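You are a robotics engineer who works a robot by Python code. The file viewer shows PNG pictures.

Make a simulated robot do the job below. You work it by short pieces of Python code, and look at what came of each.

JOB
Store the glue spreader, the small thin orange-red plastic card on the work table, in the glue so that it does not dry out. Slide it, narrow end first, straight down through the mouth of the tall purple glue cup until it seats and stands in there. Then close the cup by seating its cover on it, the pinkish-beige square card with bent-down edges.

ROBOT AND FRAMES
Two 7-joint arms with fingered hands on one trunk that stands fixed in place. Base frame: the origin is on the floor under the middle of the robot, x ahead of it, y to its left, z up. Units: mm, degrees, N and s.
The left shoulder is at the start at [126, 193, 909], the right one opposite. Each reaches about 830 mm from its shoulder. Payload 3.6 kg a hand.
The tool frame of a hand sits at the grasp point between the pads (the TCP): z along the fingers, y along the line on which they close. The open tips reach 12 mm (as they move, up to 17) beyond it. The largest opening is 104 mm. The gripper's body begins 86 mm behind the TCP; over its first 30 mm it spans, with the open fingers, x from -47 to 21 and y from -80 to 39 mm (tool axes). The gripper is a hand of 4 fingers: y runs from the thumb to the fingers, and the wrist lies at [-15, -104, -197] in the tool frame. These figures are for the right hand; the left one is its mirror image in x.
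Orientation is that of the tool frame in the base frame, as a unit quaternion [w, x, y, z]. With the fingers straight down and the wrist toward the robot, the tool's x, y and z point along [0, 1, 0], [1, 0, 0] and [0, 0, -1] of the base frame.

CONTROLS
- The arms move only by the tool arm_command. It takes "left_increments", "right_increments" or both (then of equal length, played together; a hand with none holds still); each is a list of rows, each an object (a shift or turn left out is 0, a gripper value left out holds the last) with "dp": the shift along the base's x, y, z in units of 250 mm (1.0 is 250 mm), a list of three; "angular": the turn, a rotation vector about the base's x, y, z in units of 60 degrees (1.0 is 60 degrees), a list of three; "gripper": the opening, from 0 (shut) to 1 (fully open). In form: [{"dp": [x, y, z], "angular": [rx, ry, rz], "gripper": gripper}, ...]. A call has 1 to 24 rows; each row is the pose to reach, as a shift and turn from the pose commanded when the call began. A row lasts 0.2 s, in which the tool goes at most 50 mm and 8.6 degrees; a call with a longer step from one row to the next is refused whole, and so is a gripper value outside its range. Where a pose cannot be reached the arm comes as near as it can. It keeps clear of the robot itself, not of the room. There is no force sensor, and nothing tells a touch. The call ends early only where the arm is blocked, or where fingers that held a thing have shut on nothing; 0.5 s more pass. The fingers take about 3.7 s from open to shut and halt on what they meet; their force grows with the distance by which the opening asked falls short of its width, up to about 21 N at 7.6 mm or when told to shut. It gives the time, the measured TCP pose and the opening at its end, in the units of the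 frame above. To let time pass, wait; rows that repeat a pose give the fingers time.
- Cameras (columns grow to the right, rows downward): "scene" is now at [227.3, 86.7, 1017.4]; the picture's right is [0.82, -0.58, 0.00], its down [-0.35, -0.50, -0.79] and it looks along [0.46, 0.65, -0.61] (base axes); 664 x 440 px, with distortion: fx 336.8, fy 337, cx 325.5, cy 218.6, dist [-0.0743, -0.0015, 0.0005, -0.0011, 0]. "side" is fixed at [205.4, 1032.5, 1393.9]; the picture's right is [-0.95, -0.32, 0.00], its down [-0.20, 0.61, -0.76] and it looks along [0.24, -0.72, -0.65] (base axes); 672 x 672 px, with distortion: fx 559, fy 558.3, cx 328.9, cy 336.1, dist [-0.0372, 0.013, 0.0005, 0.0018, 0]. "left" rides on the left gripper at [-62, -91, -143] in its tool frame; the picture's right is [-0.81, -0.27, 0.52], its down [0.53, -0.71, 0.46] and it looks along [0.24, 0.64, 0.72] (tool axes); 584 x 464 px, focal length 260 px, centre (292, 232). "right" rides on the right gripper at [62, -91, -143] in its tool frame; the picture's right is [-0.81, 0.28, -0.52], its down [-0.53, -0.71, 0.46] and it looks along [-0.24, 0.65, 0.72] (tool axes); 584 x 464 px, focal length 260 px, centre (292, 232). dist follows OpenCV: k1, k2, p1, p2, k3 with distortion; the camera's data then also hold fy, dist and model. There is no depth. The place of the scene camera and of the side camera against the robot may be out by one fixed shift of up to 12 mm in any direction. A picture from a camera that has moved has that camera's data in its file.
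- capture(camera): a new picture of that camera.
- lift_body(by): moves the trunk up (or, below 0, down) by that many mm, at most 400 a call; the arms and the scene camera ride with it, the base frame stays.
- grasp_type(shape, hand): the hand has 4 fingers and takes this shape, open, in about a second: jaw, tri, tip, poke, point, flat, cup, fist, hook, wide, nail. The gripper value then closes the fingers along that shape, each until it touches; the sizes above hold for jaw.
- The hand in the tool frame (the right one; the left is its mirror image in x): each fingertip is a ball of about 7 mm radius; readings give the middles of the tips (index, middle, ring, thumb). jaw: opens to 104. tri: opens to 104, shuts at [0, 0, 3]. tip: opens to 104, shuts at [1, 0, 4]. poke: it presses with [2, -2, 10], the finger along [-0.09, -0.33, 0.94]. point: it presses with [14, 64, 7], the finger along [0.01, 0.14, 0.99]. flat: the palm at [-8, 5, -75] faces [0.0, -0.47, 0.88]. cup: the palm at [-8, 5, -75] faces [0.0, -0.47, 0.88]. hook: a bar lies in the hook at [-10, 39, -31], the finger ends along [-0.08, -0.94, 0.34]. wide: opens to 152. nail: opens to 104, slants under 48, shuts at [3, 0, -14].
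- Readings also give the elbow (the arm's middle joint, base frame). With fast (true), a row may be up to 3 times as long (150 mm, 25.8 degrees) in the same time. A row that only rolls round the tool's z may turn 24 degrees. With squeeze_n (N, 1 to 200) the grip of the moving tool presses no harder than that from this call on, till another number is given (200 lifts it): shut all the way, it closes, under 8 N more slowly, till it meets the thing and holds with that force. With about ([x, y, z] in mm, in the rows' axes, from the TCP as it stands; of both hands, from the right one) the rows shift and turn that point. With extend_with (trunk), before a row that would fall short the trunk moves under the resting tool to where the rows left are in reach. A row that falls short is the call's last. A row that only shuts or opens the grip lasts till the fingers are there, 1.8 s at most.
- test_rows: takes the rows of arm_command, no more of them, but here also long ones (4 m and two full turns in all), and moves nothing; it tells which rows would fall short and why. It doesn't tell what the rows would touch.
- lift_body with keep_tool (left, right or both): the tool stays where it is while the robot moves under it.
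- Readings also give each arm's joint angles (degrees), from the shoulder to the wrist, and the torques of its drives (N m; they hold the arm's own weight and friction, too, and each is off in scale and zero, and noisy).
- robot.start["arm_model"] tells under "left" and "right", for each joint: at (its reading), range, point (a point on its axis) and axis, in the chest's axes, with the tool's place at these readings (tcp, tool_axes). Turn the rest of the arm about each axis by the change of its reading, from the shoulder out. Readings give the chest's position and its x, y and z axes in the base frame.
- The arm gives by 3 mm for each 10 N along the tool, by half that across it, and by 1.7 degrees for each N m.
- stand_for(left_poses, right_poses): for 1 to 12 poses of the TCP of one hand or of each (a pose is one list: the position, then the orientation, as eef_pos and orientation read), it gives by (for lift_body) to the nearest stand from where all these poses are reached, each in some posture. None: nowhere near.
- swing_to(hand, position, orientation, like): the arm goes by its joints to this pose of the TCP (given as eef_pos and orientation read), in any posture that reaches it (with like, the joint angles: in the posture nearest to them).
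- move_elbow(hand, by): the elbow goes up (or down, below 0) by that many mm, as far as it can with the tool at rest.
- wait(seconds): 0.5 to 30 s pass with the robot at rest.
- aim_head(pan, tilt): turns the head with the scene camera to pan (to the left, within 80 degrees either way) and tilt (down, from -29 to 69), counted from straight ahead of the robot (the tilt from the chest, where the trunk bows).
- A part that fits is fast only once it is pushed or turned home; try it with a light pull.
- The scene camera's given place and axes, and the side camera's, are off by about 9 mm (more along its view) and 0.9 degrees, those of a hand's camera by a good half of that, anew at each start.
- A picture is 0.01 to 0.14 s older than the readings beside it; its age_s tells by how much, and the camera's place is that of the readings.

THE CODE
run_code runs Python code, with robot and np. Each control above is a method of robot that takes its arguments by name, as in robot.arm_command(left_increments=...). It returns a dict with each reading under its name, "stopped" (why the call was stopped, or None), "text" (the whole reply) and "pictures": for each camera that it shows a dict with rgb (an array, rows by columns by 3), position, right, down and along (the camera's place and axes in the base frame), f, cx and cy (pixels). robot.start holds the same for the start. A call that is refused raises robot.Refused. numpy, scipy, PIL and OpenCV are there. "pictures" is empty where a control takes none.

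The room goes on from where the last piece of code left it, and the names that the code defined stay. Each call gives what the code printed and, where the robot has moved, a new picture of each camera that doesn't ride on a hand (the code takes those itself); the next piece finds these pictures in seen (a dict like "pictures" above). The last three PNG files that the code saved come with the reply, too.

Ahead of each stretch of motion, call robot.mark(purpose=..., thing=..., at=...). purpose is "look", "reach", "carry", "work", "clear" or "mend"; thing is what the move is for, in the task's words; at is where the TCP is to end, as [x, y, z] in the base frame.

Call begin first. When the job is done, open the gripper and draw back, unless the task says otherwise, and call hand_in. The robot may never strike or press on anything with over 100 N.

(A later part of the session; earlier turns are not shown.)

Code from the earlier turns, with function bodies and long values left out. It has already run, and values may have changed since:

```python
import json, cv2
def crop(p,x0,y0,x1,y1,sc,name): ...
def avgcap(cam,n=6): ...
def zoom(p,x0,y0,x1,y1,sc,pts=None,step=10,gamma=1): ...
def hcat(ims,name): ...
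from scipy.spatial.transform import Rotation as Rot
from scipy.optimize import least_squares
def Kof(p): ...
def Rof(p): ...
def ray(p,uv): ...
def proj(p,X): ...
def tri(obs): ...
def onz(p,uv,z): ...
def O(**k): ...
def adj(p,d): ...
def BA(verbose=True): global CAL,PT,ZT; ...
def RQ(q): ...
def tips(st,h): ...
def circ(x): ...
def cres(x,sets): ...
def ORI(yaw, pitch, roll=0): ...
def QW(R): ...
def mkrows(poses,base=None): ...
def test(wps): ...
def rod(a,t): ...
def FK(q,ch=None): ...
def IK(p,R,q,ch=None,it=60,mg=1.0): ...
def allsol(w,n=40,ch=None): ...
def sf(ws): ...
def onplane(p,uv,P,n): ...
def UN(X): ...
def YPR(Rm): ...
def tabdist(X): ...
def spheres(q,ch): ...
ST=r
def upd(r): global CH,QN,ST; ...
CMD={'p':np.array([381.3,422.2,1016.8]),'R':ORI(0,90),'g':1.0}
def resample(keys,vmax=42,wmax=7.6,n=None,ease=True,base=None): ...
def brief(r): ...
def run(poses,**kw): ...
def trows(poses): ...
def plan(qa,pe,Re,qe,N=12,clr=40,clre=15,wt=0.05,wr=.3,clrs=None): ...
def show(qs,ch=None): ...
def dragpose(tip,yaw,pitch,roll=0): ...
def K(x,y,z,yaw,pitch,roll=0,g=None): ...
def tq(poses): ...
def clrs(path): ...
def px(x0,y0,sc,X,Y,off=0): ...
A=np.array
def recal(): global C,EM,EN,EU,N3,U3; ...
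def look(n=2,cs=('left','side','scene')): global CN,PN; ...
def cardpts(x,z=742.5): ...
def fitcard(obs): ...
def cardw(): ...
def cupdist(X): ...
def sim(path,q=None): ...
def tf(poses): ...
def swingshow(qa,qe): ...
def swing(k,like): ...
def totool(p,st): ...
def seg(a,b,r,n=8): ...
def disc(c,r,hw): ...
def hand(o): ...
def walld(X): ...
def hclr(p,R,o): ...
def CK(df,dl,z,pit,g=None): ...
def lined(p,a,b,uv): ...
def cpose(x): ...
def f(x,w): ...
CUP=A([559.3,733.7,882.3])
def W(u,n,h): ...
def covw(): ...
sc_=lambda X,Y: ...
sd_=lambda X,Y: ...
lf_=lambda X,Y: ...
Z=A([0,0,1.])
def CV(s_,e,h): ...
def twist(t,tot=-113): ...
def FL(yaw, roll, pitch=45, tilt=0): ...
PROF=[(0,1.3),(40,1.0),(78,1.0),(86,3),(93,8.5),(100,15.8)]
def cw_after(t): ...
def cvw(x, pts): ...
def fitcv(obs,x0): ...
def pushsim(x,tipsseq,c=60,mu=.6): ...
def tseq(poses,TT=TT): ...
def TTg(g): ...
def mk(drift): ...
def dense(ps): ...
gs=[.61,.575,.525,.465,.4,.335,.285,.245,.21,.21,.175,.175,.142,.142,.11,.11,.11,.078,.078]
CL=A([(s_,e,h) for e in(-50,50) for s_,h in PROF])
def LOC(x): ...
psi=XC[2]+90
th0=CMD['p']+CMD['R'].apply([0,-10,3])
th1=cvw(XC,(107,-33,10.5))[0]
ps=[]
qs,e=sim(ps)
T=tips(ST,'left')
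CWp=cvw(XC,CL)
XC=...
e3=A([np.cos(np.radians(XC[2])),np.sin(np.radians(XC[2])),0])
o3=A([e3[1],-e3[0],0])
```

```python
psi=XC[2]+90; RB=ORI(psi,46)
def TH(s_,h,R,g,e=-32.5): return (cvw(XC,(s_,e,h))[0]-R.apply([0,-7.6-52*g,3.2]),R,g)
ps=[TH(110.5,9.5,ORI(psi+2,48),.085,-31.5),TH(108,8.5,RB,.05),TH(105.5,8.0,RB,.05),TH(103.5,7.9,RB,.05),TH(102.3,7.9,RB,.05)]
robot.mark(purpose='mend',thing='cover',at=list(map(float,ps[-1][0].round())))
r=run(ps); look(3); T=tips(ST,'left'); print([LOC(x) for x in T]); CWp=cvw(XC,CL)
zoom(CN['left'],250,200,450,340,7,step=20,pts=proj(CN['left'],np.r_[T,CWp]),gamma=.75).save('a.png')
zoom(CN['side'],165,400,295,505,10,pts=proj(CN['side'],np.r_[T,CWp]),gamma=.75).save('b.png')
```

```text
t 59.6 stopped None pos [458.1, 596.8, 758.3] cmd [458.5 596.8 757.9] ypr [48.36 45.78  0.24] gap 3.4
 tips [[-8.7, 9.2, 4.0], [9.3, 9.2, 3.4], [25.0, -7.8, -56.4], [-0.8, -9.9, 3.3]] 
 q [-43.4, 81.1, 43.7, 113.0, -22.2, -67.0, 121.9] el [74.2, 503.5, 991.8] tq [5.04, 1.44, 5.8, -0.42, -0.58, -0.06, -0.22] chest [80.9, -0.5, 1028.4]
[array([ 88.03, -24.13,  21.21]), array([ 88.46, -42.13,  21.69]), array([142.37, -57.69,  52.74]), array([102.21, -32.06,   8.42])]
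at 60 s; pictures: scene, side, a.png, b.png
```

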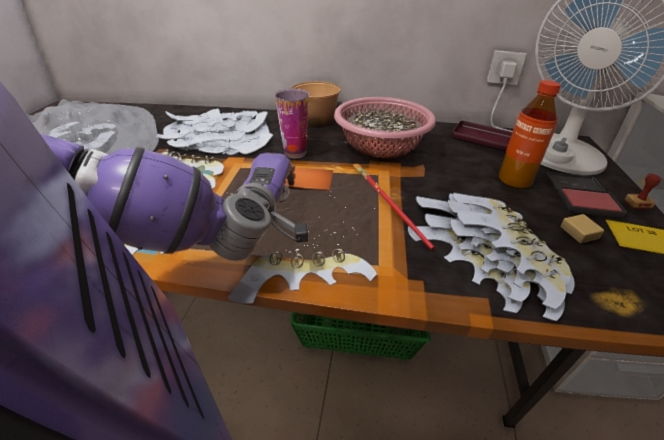

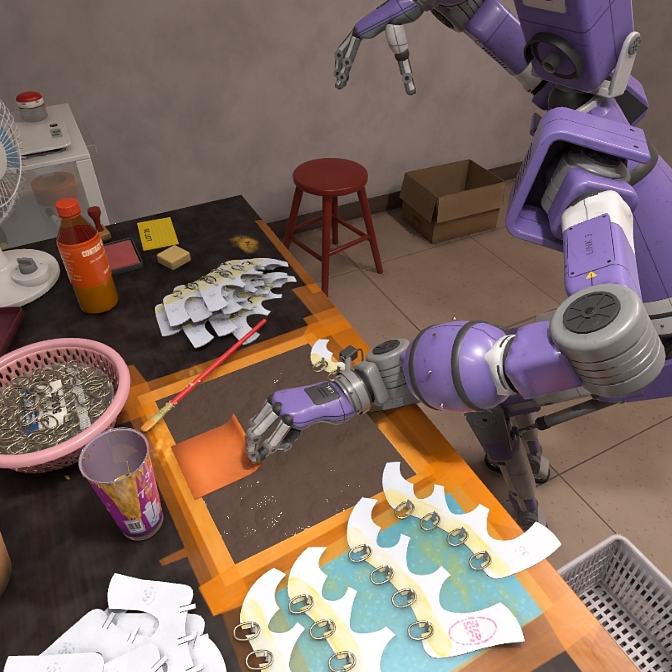

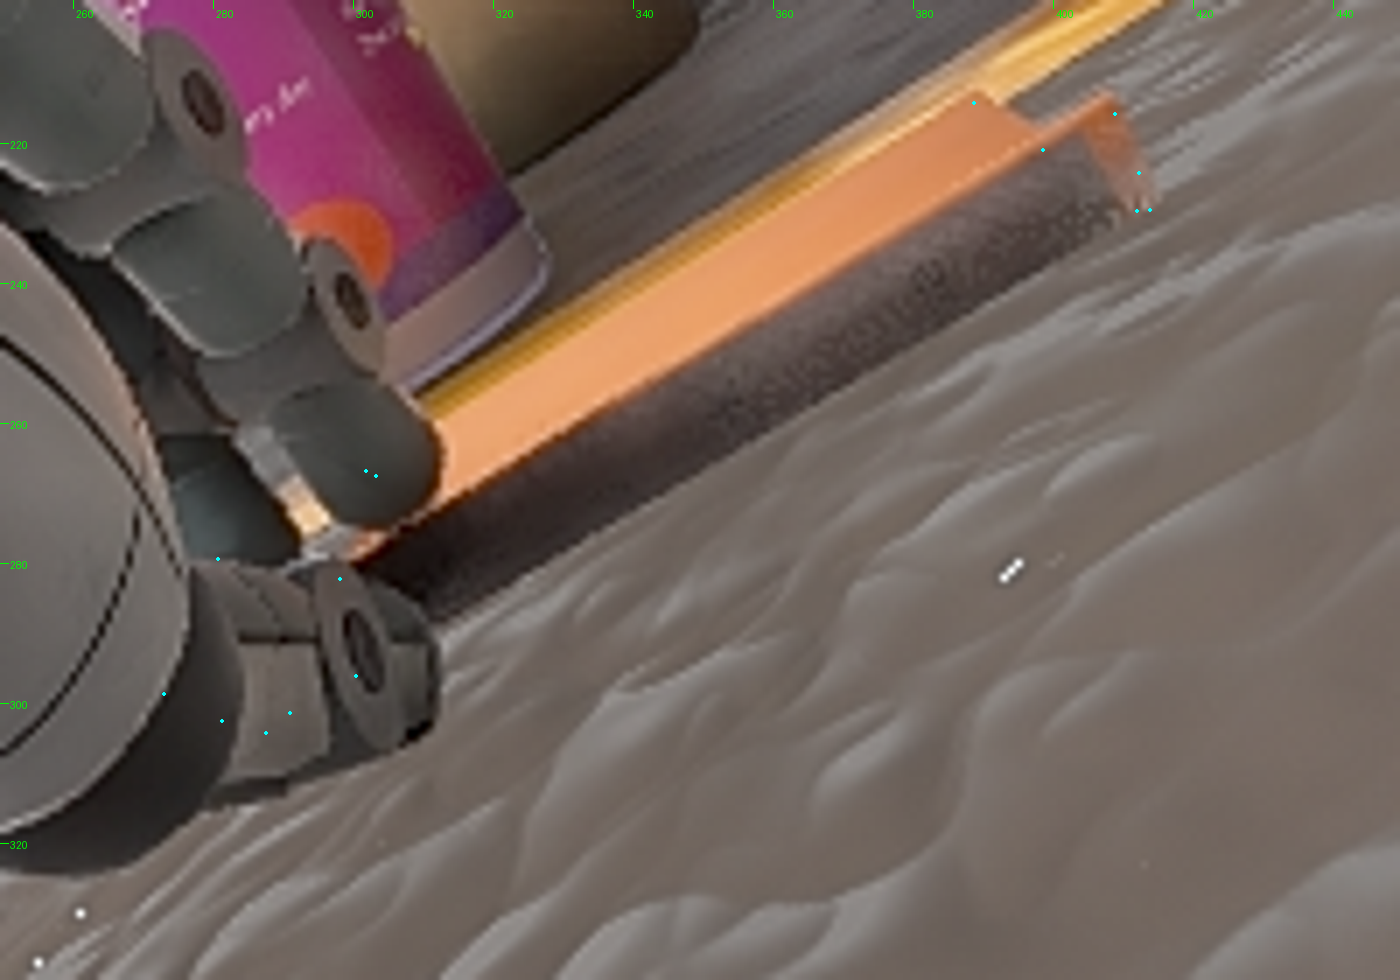

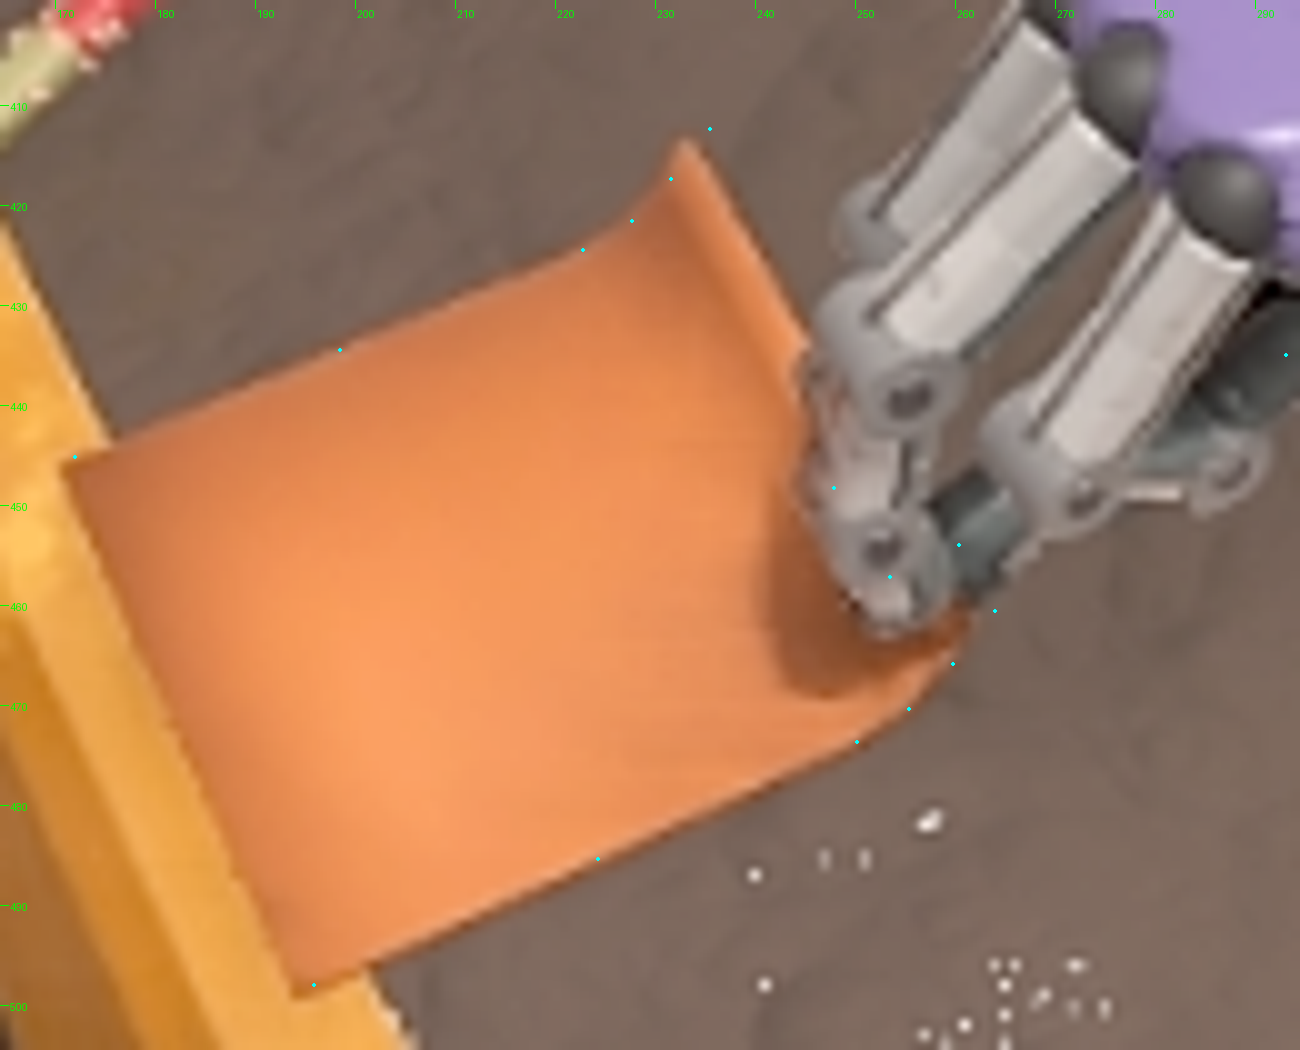

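```python
p=CMD['p']-o3*1.8-Z*0.6
r=run([(p,RB,.05),(p,RB,.05),(p-o3*.5-Z*.6,RB,0.),(p-o3*.5-Z*.6,RB,0.),(p+Z*3,RB,0.),(p+Z*10,RB,0.),(p+Z*18,RB,0.),(p+Z*24,RB,0.)],squeeze_n=11)
look(3); T=tips(ST,'left'); print([LOC(x) for x in T]); P7,C7,ST7=PN,CN,ST
zoom(CN['left'],250,170,450,340,6,step=20,pts=proj(CN['left'],T),gamma=.75).save('a.png')
hcat([zoom(CN['scene'],255,125,345,205,8,pts=proj(CN['scene'],T)),zoom(CN['side'],150,385,295,505,7,pts=proj(CN['side'],T),gamma=.75)],'b.png')
```

```text
t 62.0 stopped None pos [458.2, 598.1, 782.1] cmd [459.7 598.1 781.3] ypr [48.27 45.93  0.22] gap 1.0
 tips [[-8.8, 5.6, 2.7], [9.5, 6.2, 3.5], [24.7, -4.8, -65.9], [-0.4, -5.6, 2.2]] 
 q [-41.5, 77.7, 47.6, 115.3, -19.5, -64.8, 115.3] el [56.8, 505.8, 988.0] tq [4.56, 1.35, 6.76, 0.18, -0.69, -0.07, -0.25] chest [81.0, -0.5, 1028.3]
[array([ 90.49, -24.82,  43.42]), array([ 89.49, -43.12,  43.31]), array([145.66, -58.23,  85.57]), array([ 98.88, -33.24,  36.01])]
at 62 s; pictures: scene, side, a.png, b.png
```

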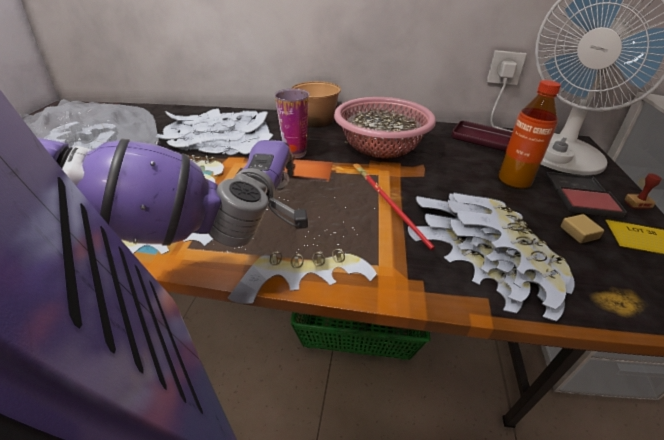

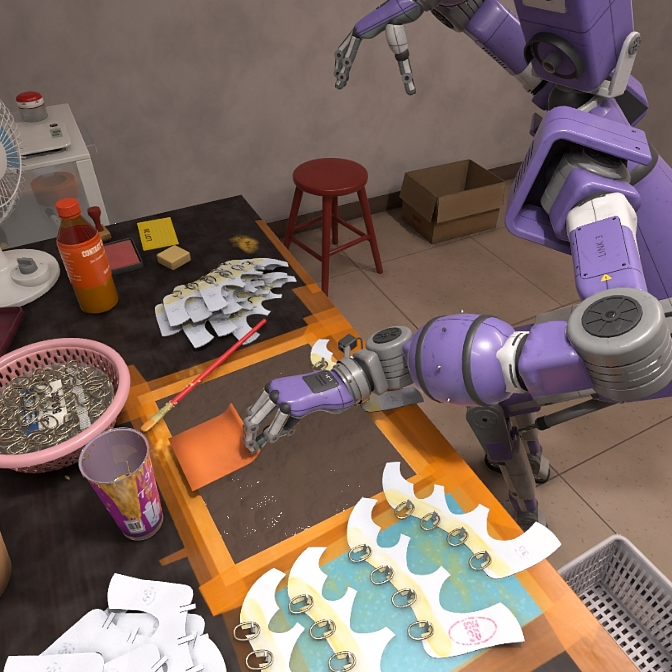

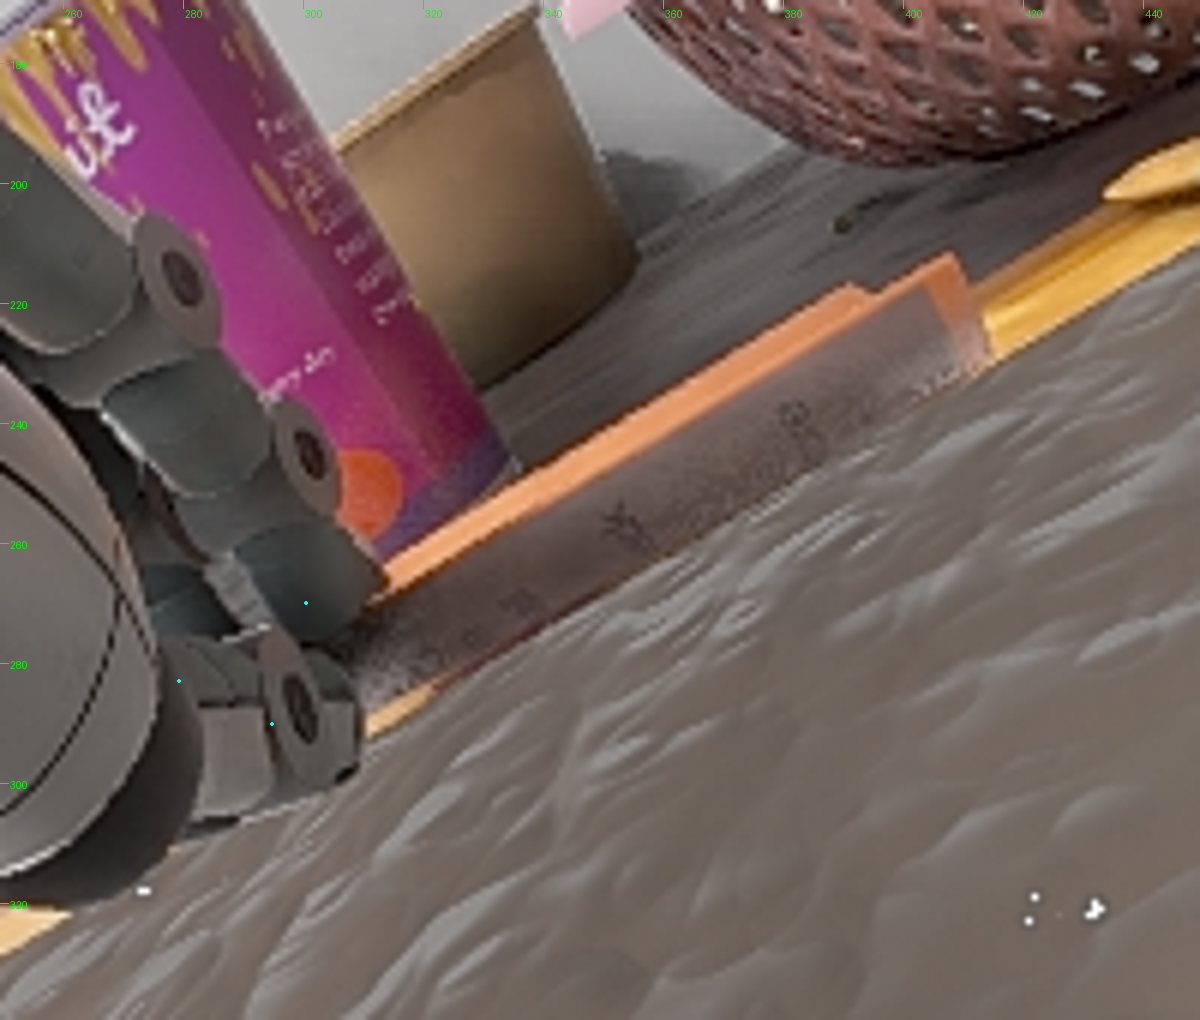

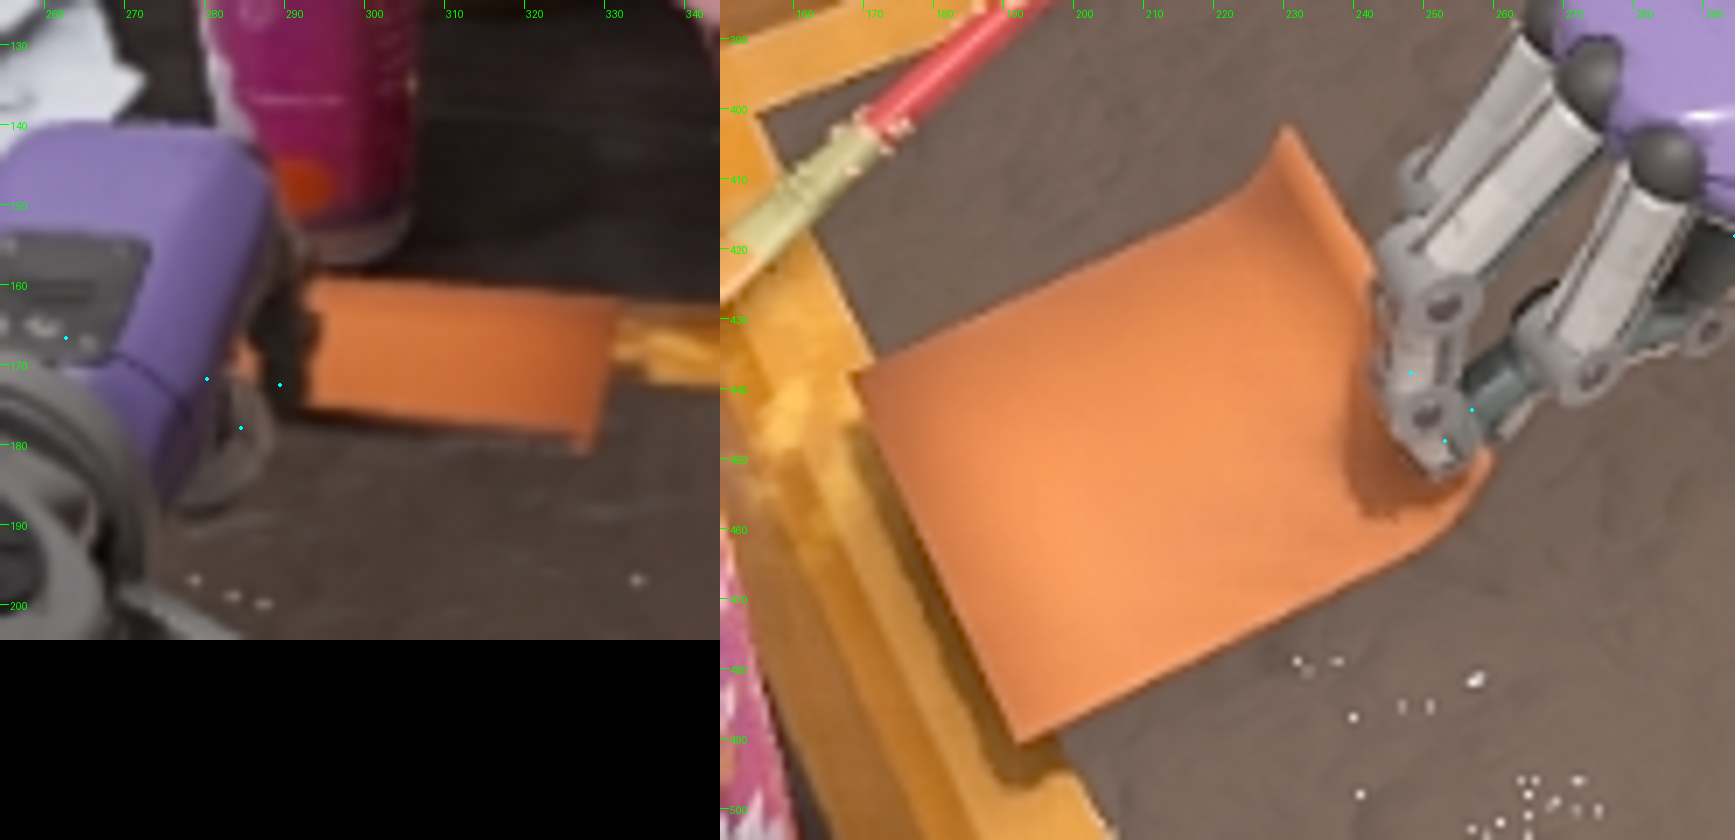

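```python
COR=dict(PN=(0,-50,1.3),PF=(0,50,1.3),FN=(99.8,-50,16.3),FF=(99.8,50,16.3))
PROF=[(0,1.3),(40,1.0),(78,1.0),(86.5,2.5),(93.5,8.6),(99.8,16.3)]; CL=A([(s_,e,h) for e in(-50,50) for s_,h in PROF])
# cover frame (s,e,h) -> tool frame
Rc0=RB.inv()*Rot.from_matrix(A([o3,e3,Z]).T); PIV=A([96,-33,12.])
def c2t(x,pts): return (Rot.from_rotvec(np.radians(x[3:]))*Rc0).apply(np.atleast_2d(pts)-PIV)+x[:3]
def t2c(x,pts): return (Rot.from_rotvec(np.radians(x[3:]))*Rc0).inv().apply(np.atleast_2d(pts)-x[:3])+PIV
def fit6(obs,x0=(0,0,3,0,0,0)):
    so=least_squares(lambda x:np.concatenate([w*(proj(p_,c2t(x,COR[n]))[0]-uv) for p_,n,uv,w in obs]),x0); print(so.x,so.fun); return so.x
a7,e7,l7=[totool(C7[c],ST7) for c in('side','scene','left')]
OB7=[(a7,'PN',px(150,385,7,1020,746,720),1),(a7,'PF',px(150,385,7,847,373,720),1),(a7,'FF',px(150,385,7,1287,123,720),1),(a7,'FN',px(150,385,7,1496,458,720),1),
 (e7,'PF',px(255,125,8,622,298),1),(l7,'FF',px(250,170,6,950,251),.5),(l7,'PF',px(250,170,6,850,281),.5)]
XT=fit6(OB7); tc=t2c(XT,ST7['left_fingertips']); print(tc,[( (16.3-x[2])*.777+(99.8-x[0])*.629) for x in tc])
def placepose(XT,yaw,tilt=0,seat=(46.5,0,1.3)):
    d=A([np.cos(np.radians(yaw)),np.sin(np.radians(yaw)),0]); Rw=Rot.from_matrix(A([-d,np.cross(-Z,-d),-Z]).T)
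    Rw=Rot.from_rotvec(np.radians(tilt)*np.cross(Z,d))*Rw
    R=Rw*(Rot.from_rotvec(np.radians(XT[3:]))*Rc0).inv(); return CUP-R.apply(c2t(XT,seat)[0]),R
pl,RPL=placepose(XT,48); print(pl,YPR(RPL.as_matrix()))
HS=A([[0,-31,-46,13],[0,-40,-75,24],[9,36,-30,9],[-14,35,-75,10],[30,32,-80,10],[8,5,-110,25],[-62,-91,-143,25],[15,-60,-138,40],[15,-104,-197,50]],float)
d=-o3; pitch_e=-YPR(RPL.as_matrix())[1]
keys=[(CMD['p']+Z*35-d*4,FL(48,-14,46),None),(CMD['p']+Z*80-d*4,FL(48,-60,45),None),(CMD['p']+Z*108+d*10+e3*10,FL(48,-115,45),None),(pl-d*62+Z*33,FL(48,-160,pitch_e),None),(pl-d*14+Z*26,RPL,None)]
path=resample(keys,vmax=25,wmax=7.6); CVT=c2t(XT,[(s_,e,h) for e in(-50,-25,0,25,50) for s_,h in PROF])
print(len(path),tf(path+[(pl,RPL)]),clrs(path)); print([round(cupdist(a[0]+a[1].apply(CVT)).min()) for a in path]); H=hand(0); print((cupdist(pl+RPL.apply(H[:,:3]))-H[:,3]).min(),(cupdist(pl+RPL.apply(hand(4)[:,:3]))-H[:,3]).min())
qs,e=sim(path+[(pl,RPL)]); show(qs[::3]+qs[-1:])
```

```text
[-1.64 -2.15  6.67  3.03  0.05 -1.07] [ 0.04 -0.2  -0.29 -0.05  0.07 -0.38 -0.03  0.17  0.36  0.2  -0.04  0.13 -0.43  0.48]
[[ 93.72 -25.7   20.28]
 [ 92.48 -43.99  20.41]
 [150.55 -59.48  59.86]
 [101.61 -34.31  12.54]] [np.float64(0.7264478655674571), np.float64(1.41056655480714), np.float64(-65.76713243062831), np.float64(1.7866794265536563)]
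[549.63 671.23 865.46] [  48.1   -42.97 -179.  ]
24 every row is in reach [52, 71, 82, 90, 97, 96, 93, 91, 89, 84, 79, 73, 67, 62, 58, 55, 53, 51, 49, 48, 48, 47, 44, 42]
[32, 34, 35, 35, 36, 36, 37, 38, 39, 40, 40, 40, 40, 40, 40, 39, 38, 36, 34, 33, 33, 32, 29, 26]
1.3572556067495256 -0.741250459320014
[-40.  75.  49. 117. -19. -63. 116.] [459. 597. 794.] [44. 46. -6.] el [ 44. 499. 985.] wr [302. 453. 862.] clr 52.0 87.0
[-35.  66.  52. 119. -18. -53. 130.] [457. 595. 834.] [ 22.  39. -37.] el [  3. 487. 967.] wr [281. 468. 888.] clr 90.0 102.0
[-26.  60.  49. 118. -22. -46. 149.] [457. 595. 855.] [ 10.  26. -60.] el [-16. 473. 937.] wr [269. 478. 884.] clr 93.0 92.0
[-15.  54.  44. 117. -24. -41. 164.] [459. 595. 870.] [  4.  12. -78.] el [-22. 457. 898.] wr [266. 482. 875.] clr 84.0 76.0
[  3.  43.  39. 114. -23. -33. 171.] [466. 597. 883.] [  3.  -6. -95.] el [ -4. 418. 824.] wr [276. 481. 858.] clr 67.0 44.0
[ 19.  32.  38. 112. -17. -28. 171.] [477. 600. 891.] [   7.  -21. -113.] el [ 39. 370. 765.] wr [297. 474. 846.] clr 55.0 19.0
[ 34.  21.  39. 107. -11. -26. 171.] [493. 612. 897.] [  18.  -34. -135.] el [106. 322. 731.] wr [330. 468. 840.] clr 49.0 -6.0
[ 50.  13.  44.  99.  -4. -22. 171.] [518. 635. 897.] [  37.  -42. -163.] el [187. 282. 730.] wr [376. 473. 837.] clr 47.0 -23.0
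[ 61.  13.  47.  82.  -0. -11. 171.] [550. 671. 865.] [  48.  -43. -179.] el [234. 284. 750.] wr [418. 500. 807.] clr 16.0 -31.0
[ 61.  13.  47.  82.  -0. -11. 171.] [550. 671. 865.] [  48.  -43. -179.] el [234. 284. 750.] wr [418. 500. 807.] clr 16.0 -31.0
at 62 s; pictures: scene, side
```

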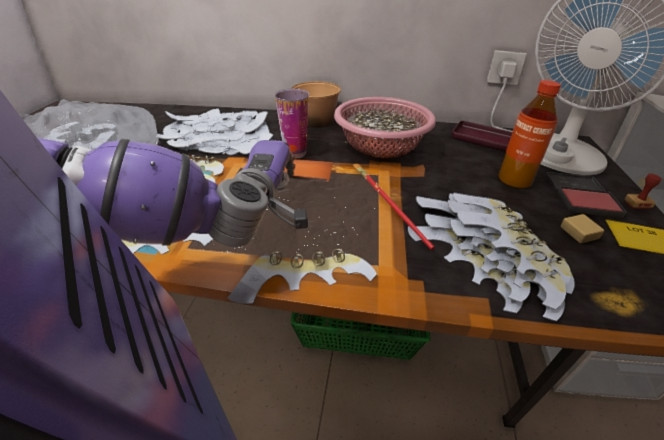

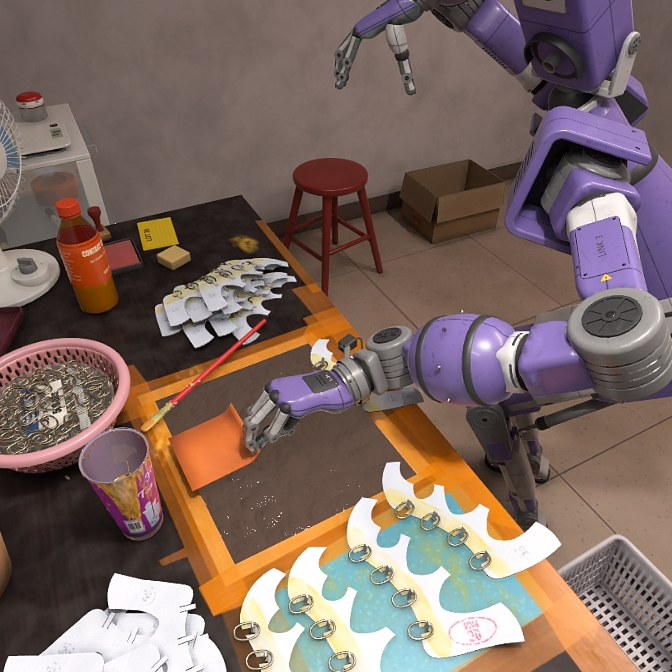

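```python
p1=CMD['p'].copy()
def PZ(fw,z,g): q=p1-o3*fw; q[2]=z; return (q,RB,g)
r=run([PZ(0,773,0.),PZ(0,764,0.),PZ(0,759,0.),PZ(0,757.7,0.),PZ(0,757.7,.035),PZ(1.3,756.2,.035),PZ(2.5,755.1,.035),PZ(5.3,752.3,0.),PZ(5.3,752.3,0.),PZ(5.3,752.3,0.),PZ(5,756,0.),PZ(4,764,0.),PZ(2,774,0.),PZ(0,783,0.)])
look(3); T=tips(ST,'left'); print([LOC(x) for x in T]); P8,C8,ST8=PN,CN,ST
zoom(CN['left'],250,170,450,340,6,step=20,pts=proj(CN['left'],T),gamma=.75).save('a.png')
hcat([zoom(CN['scene'],255,125,345,205,8,pts=proj(CN['scene'],T)),zoom(CN['side'],150,385,295,505,7,pts=proj(CN['side'],T),gamma=.75)],'b.png')
```

```text
t 65.2 stopped None pos [458.9, 597.8, 784.2] cmd [459.7 598.1 783. ] ypr [48.33 45.92  0.17] gap 2.3
 tips [[-8.7, 7.4, 3.3], [10.7, 7.1, 3.2], [25.6, -4.9, -65.9], [-0.2, -4.9, 2.6]] 
 q [-39.5, 77.1, 46.6, 115.5, -19.3, -64.5, 114.1] el [54.2, 499.2, 983.2] tq [4.74, 2.18, 6.93, 0.22, -0.76, -0.01, -0.2] chest [80.9, -0.5, 1028.4]
[array([ 88.52, -24.21,  46.35]), array([ 88.83, -43.61,  46.25]), array([145.54, -58.36,  87.57]), array([ 97.85, -32.71,  38.31])]
at 65 s; pictures: scene, side, a.png, b.png
```

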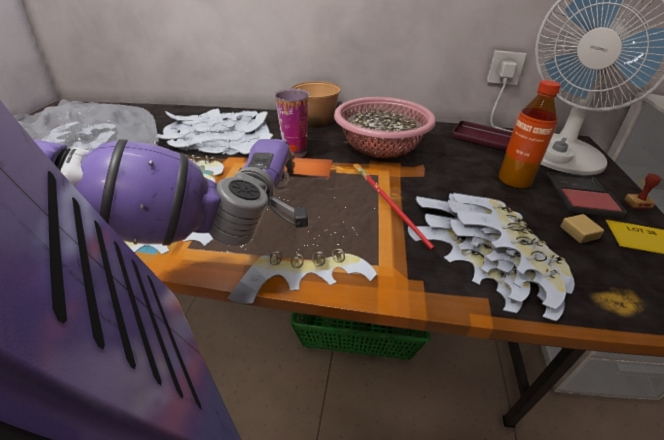

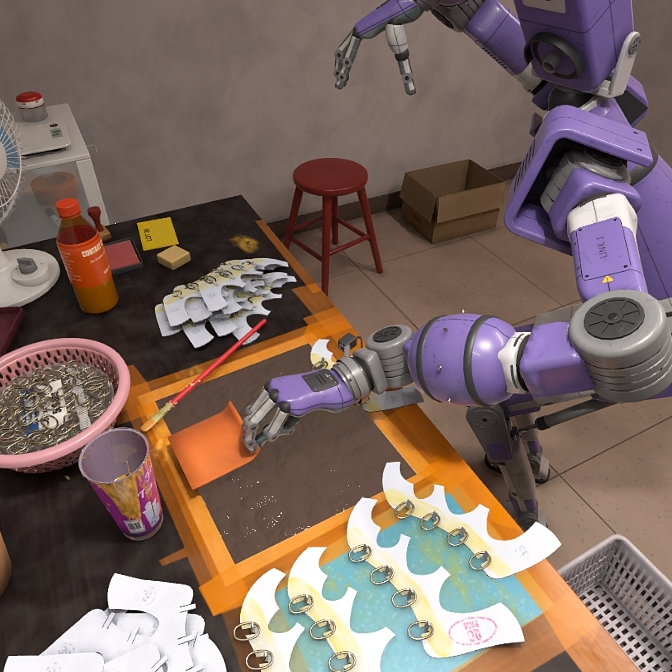

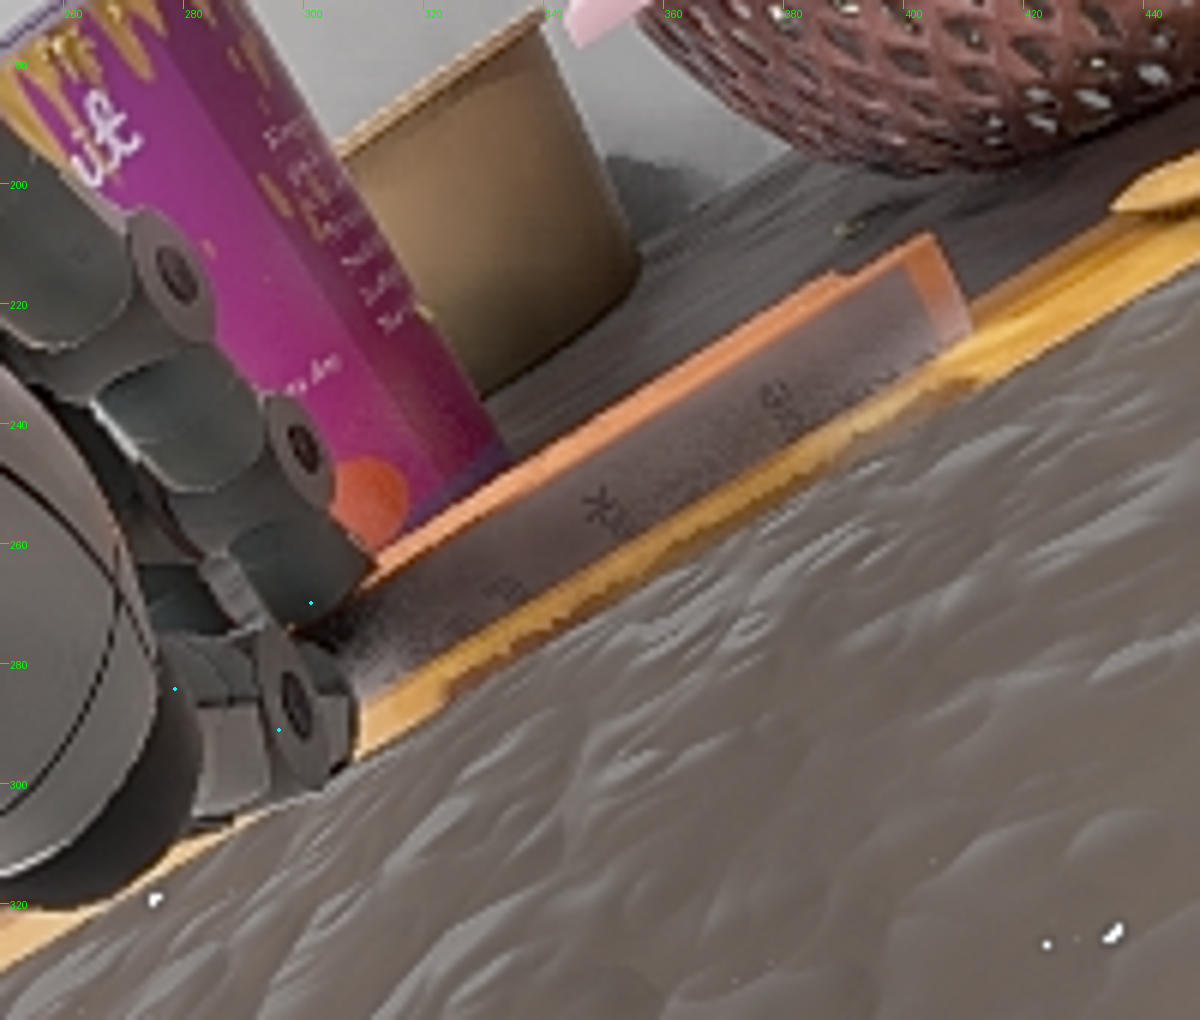

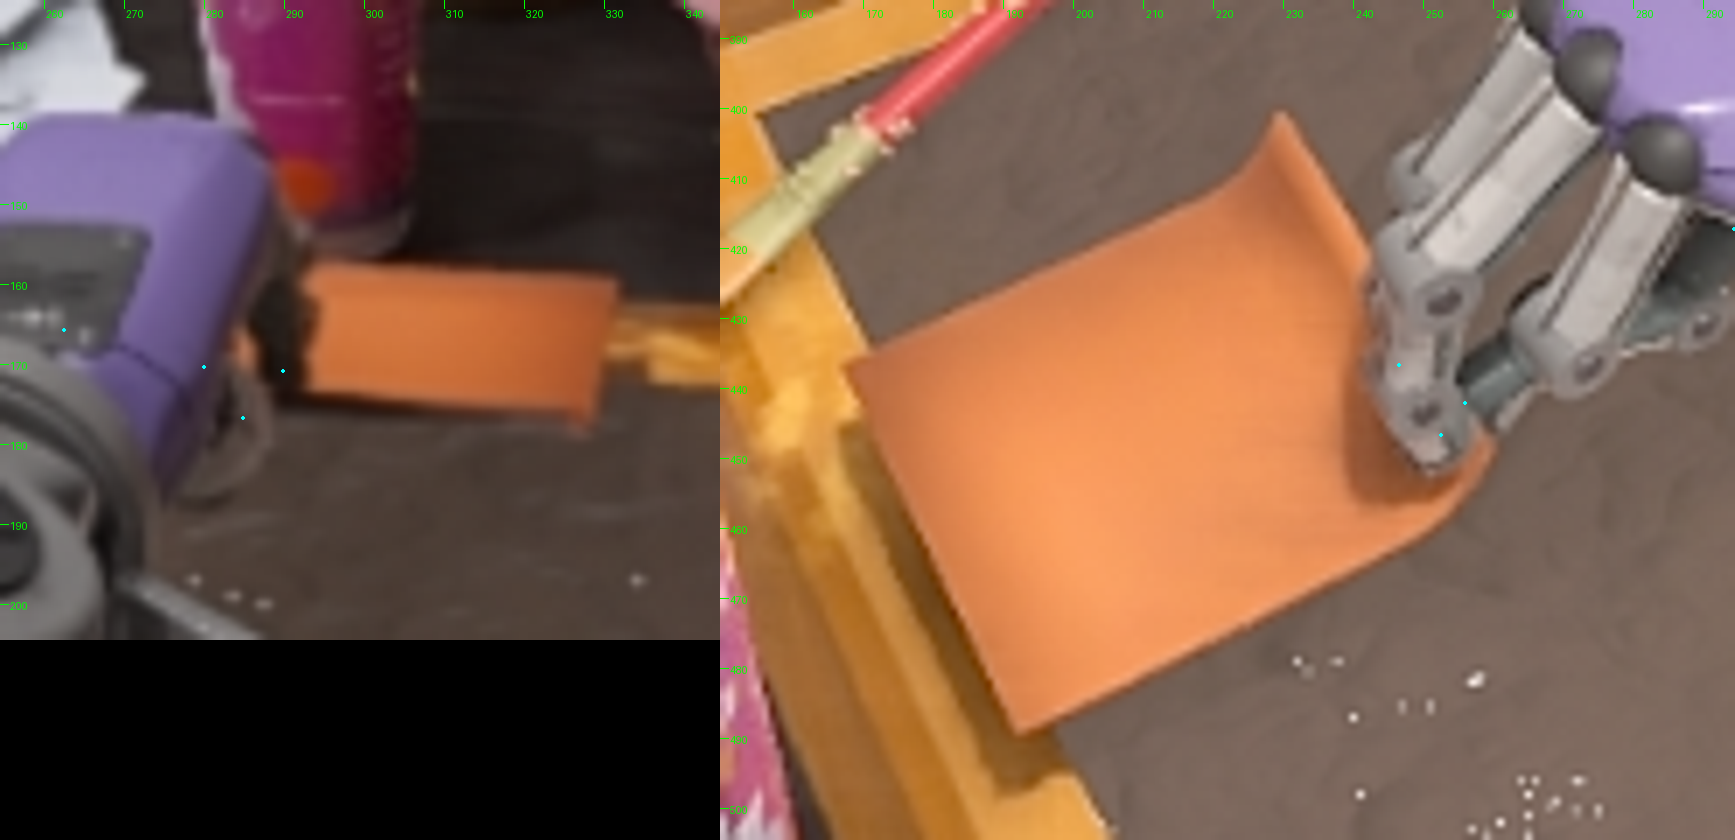

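```python
a8,e8,l8=[totool(C8[c],ST8) for c in('side','scene','left')]
OB8=[(a8,'PN',px(150,385,7,1020,737,720),1),(a8,'PF',px(150,385,7,842,365,720),1),(a8,'FF',px(150,385,7,1281,108,720),1),(a8,'FN',px(150,385,7,1499,446,720),1),
 (e8,'PF',px(255,125,8,621,277),1),(l8,'FF',px(250,170,6,930,230),.5),(l8,'PF',px(250,170,6,831,268),.5)]
XT=fit6(OB8); tc=t2c(XT,ST8['left_fingertips']); print(tc,[( (16.3-x[2])*.777+(99.8-x[0])*.629) for x in tc])
Aa=avgcap('left',6); r=robot.wait(seconds=2); upd(r); brief(r); Bb=avgcap('left',6)
def shift(a,b,x0,y0,x1,y1):
    g=lambda p_:cv2.cvtColor(p_['rgb'],cv2.COLOR_RGB2LAB)[y0:y1,x0:x1,1].astype(np.float32)
    w=np.eye(2,3,dtype=np.float32); cc_,w=cv2.findTransformECC(g(a),g(b),w,cv2.MOTION_TRANSLATION,(3,100,1e-6),None,3); return w[:,2],cc_
print(shift(Aa,Bb,380,200,415,222),shift(Aa,Bb,315,240,345,265))
hcat([zoom(P7['left'],275,245,335,305,10,gamma=.55),zoom(Aa,275,245,335,305,10,gamma=.55),zoom(Bb,275,245,335,305,10,gamma=.55)],'a.png')
hcat([zoom(P7['left'],365,195,425,245,10,gamma=.75),zoom(Aa,365,195,425,245,10,gamma=.75),zoom(Bb,365,195,425,245,10,gamma=.75)],'b.png')
Sd=avgcap('side',6)
hcat([zoom(P7['side'],232,425,277,470,18,gamma=.7),zoom(Sd,232,425,277,470,18,gamma=.7)],'c.png')
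```

```text
[-0.9  -1.26  4.92  3.   -0.33 -2.4 ] [ 0.29 -0.13 -0.72 -0.75 -0.06 -0.66 -0.27  0.05  0.03  0.28 -0.19  0.58 -0.4   1.05]
[[ 91.48 -24.83  19.16]
 [ 91.27 -44.23  19.67]
 [149.61 -59.3   58.53]
 [100.16 -33.84  10.94]] [np.float64(3.0072301190836592), np.float64(2.7470284750942837), np.float64(-64.14303468412423), np.float64(3.9357579073624427)]
t 67.2 stopped None pos [458.9, 597.8, 783.9] cmd [459.7 598.1 783. ] ypr [48.36 45.78  0.24] gap 2.6
 tips [[-7.8, 7.3, 2.8], [9.2, 6.8, 2.5], [24.8, -3.8, -66.1], [-0.2, -4.9, 2.6]] 
 q [-39.5, 77.2, 46.5, 115.4, -19.4, -64.5, 114.2] el [56.4, 503.5, 984.4] tq [4.12, 2.1, 6.19, -0.17, -0.76, -0.02, -0.17] chest [81.0, -0.5, 1028.4]
(array([0.3 , 0.48], dtype=float32), 0.9739565187227511) (array([-1.42,  1.05], dtype=float32), 0.7921416792294925)
at 67 s; pictures: scene, side, a.png, b.png, c.png
```

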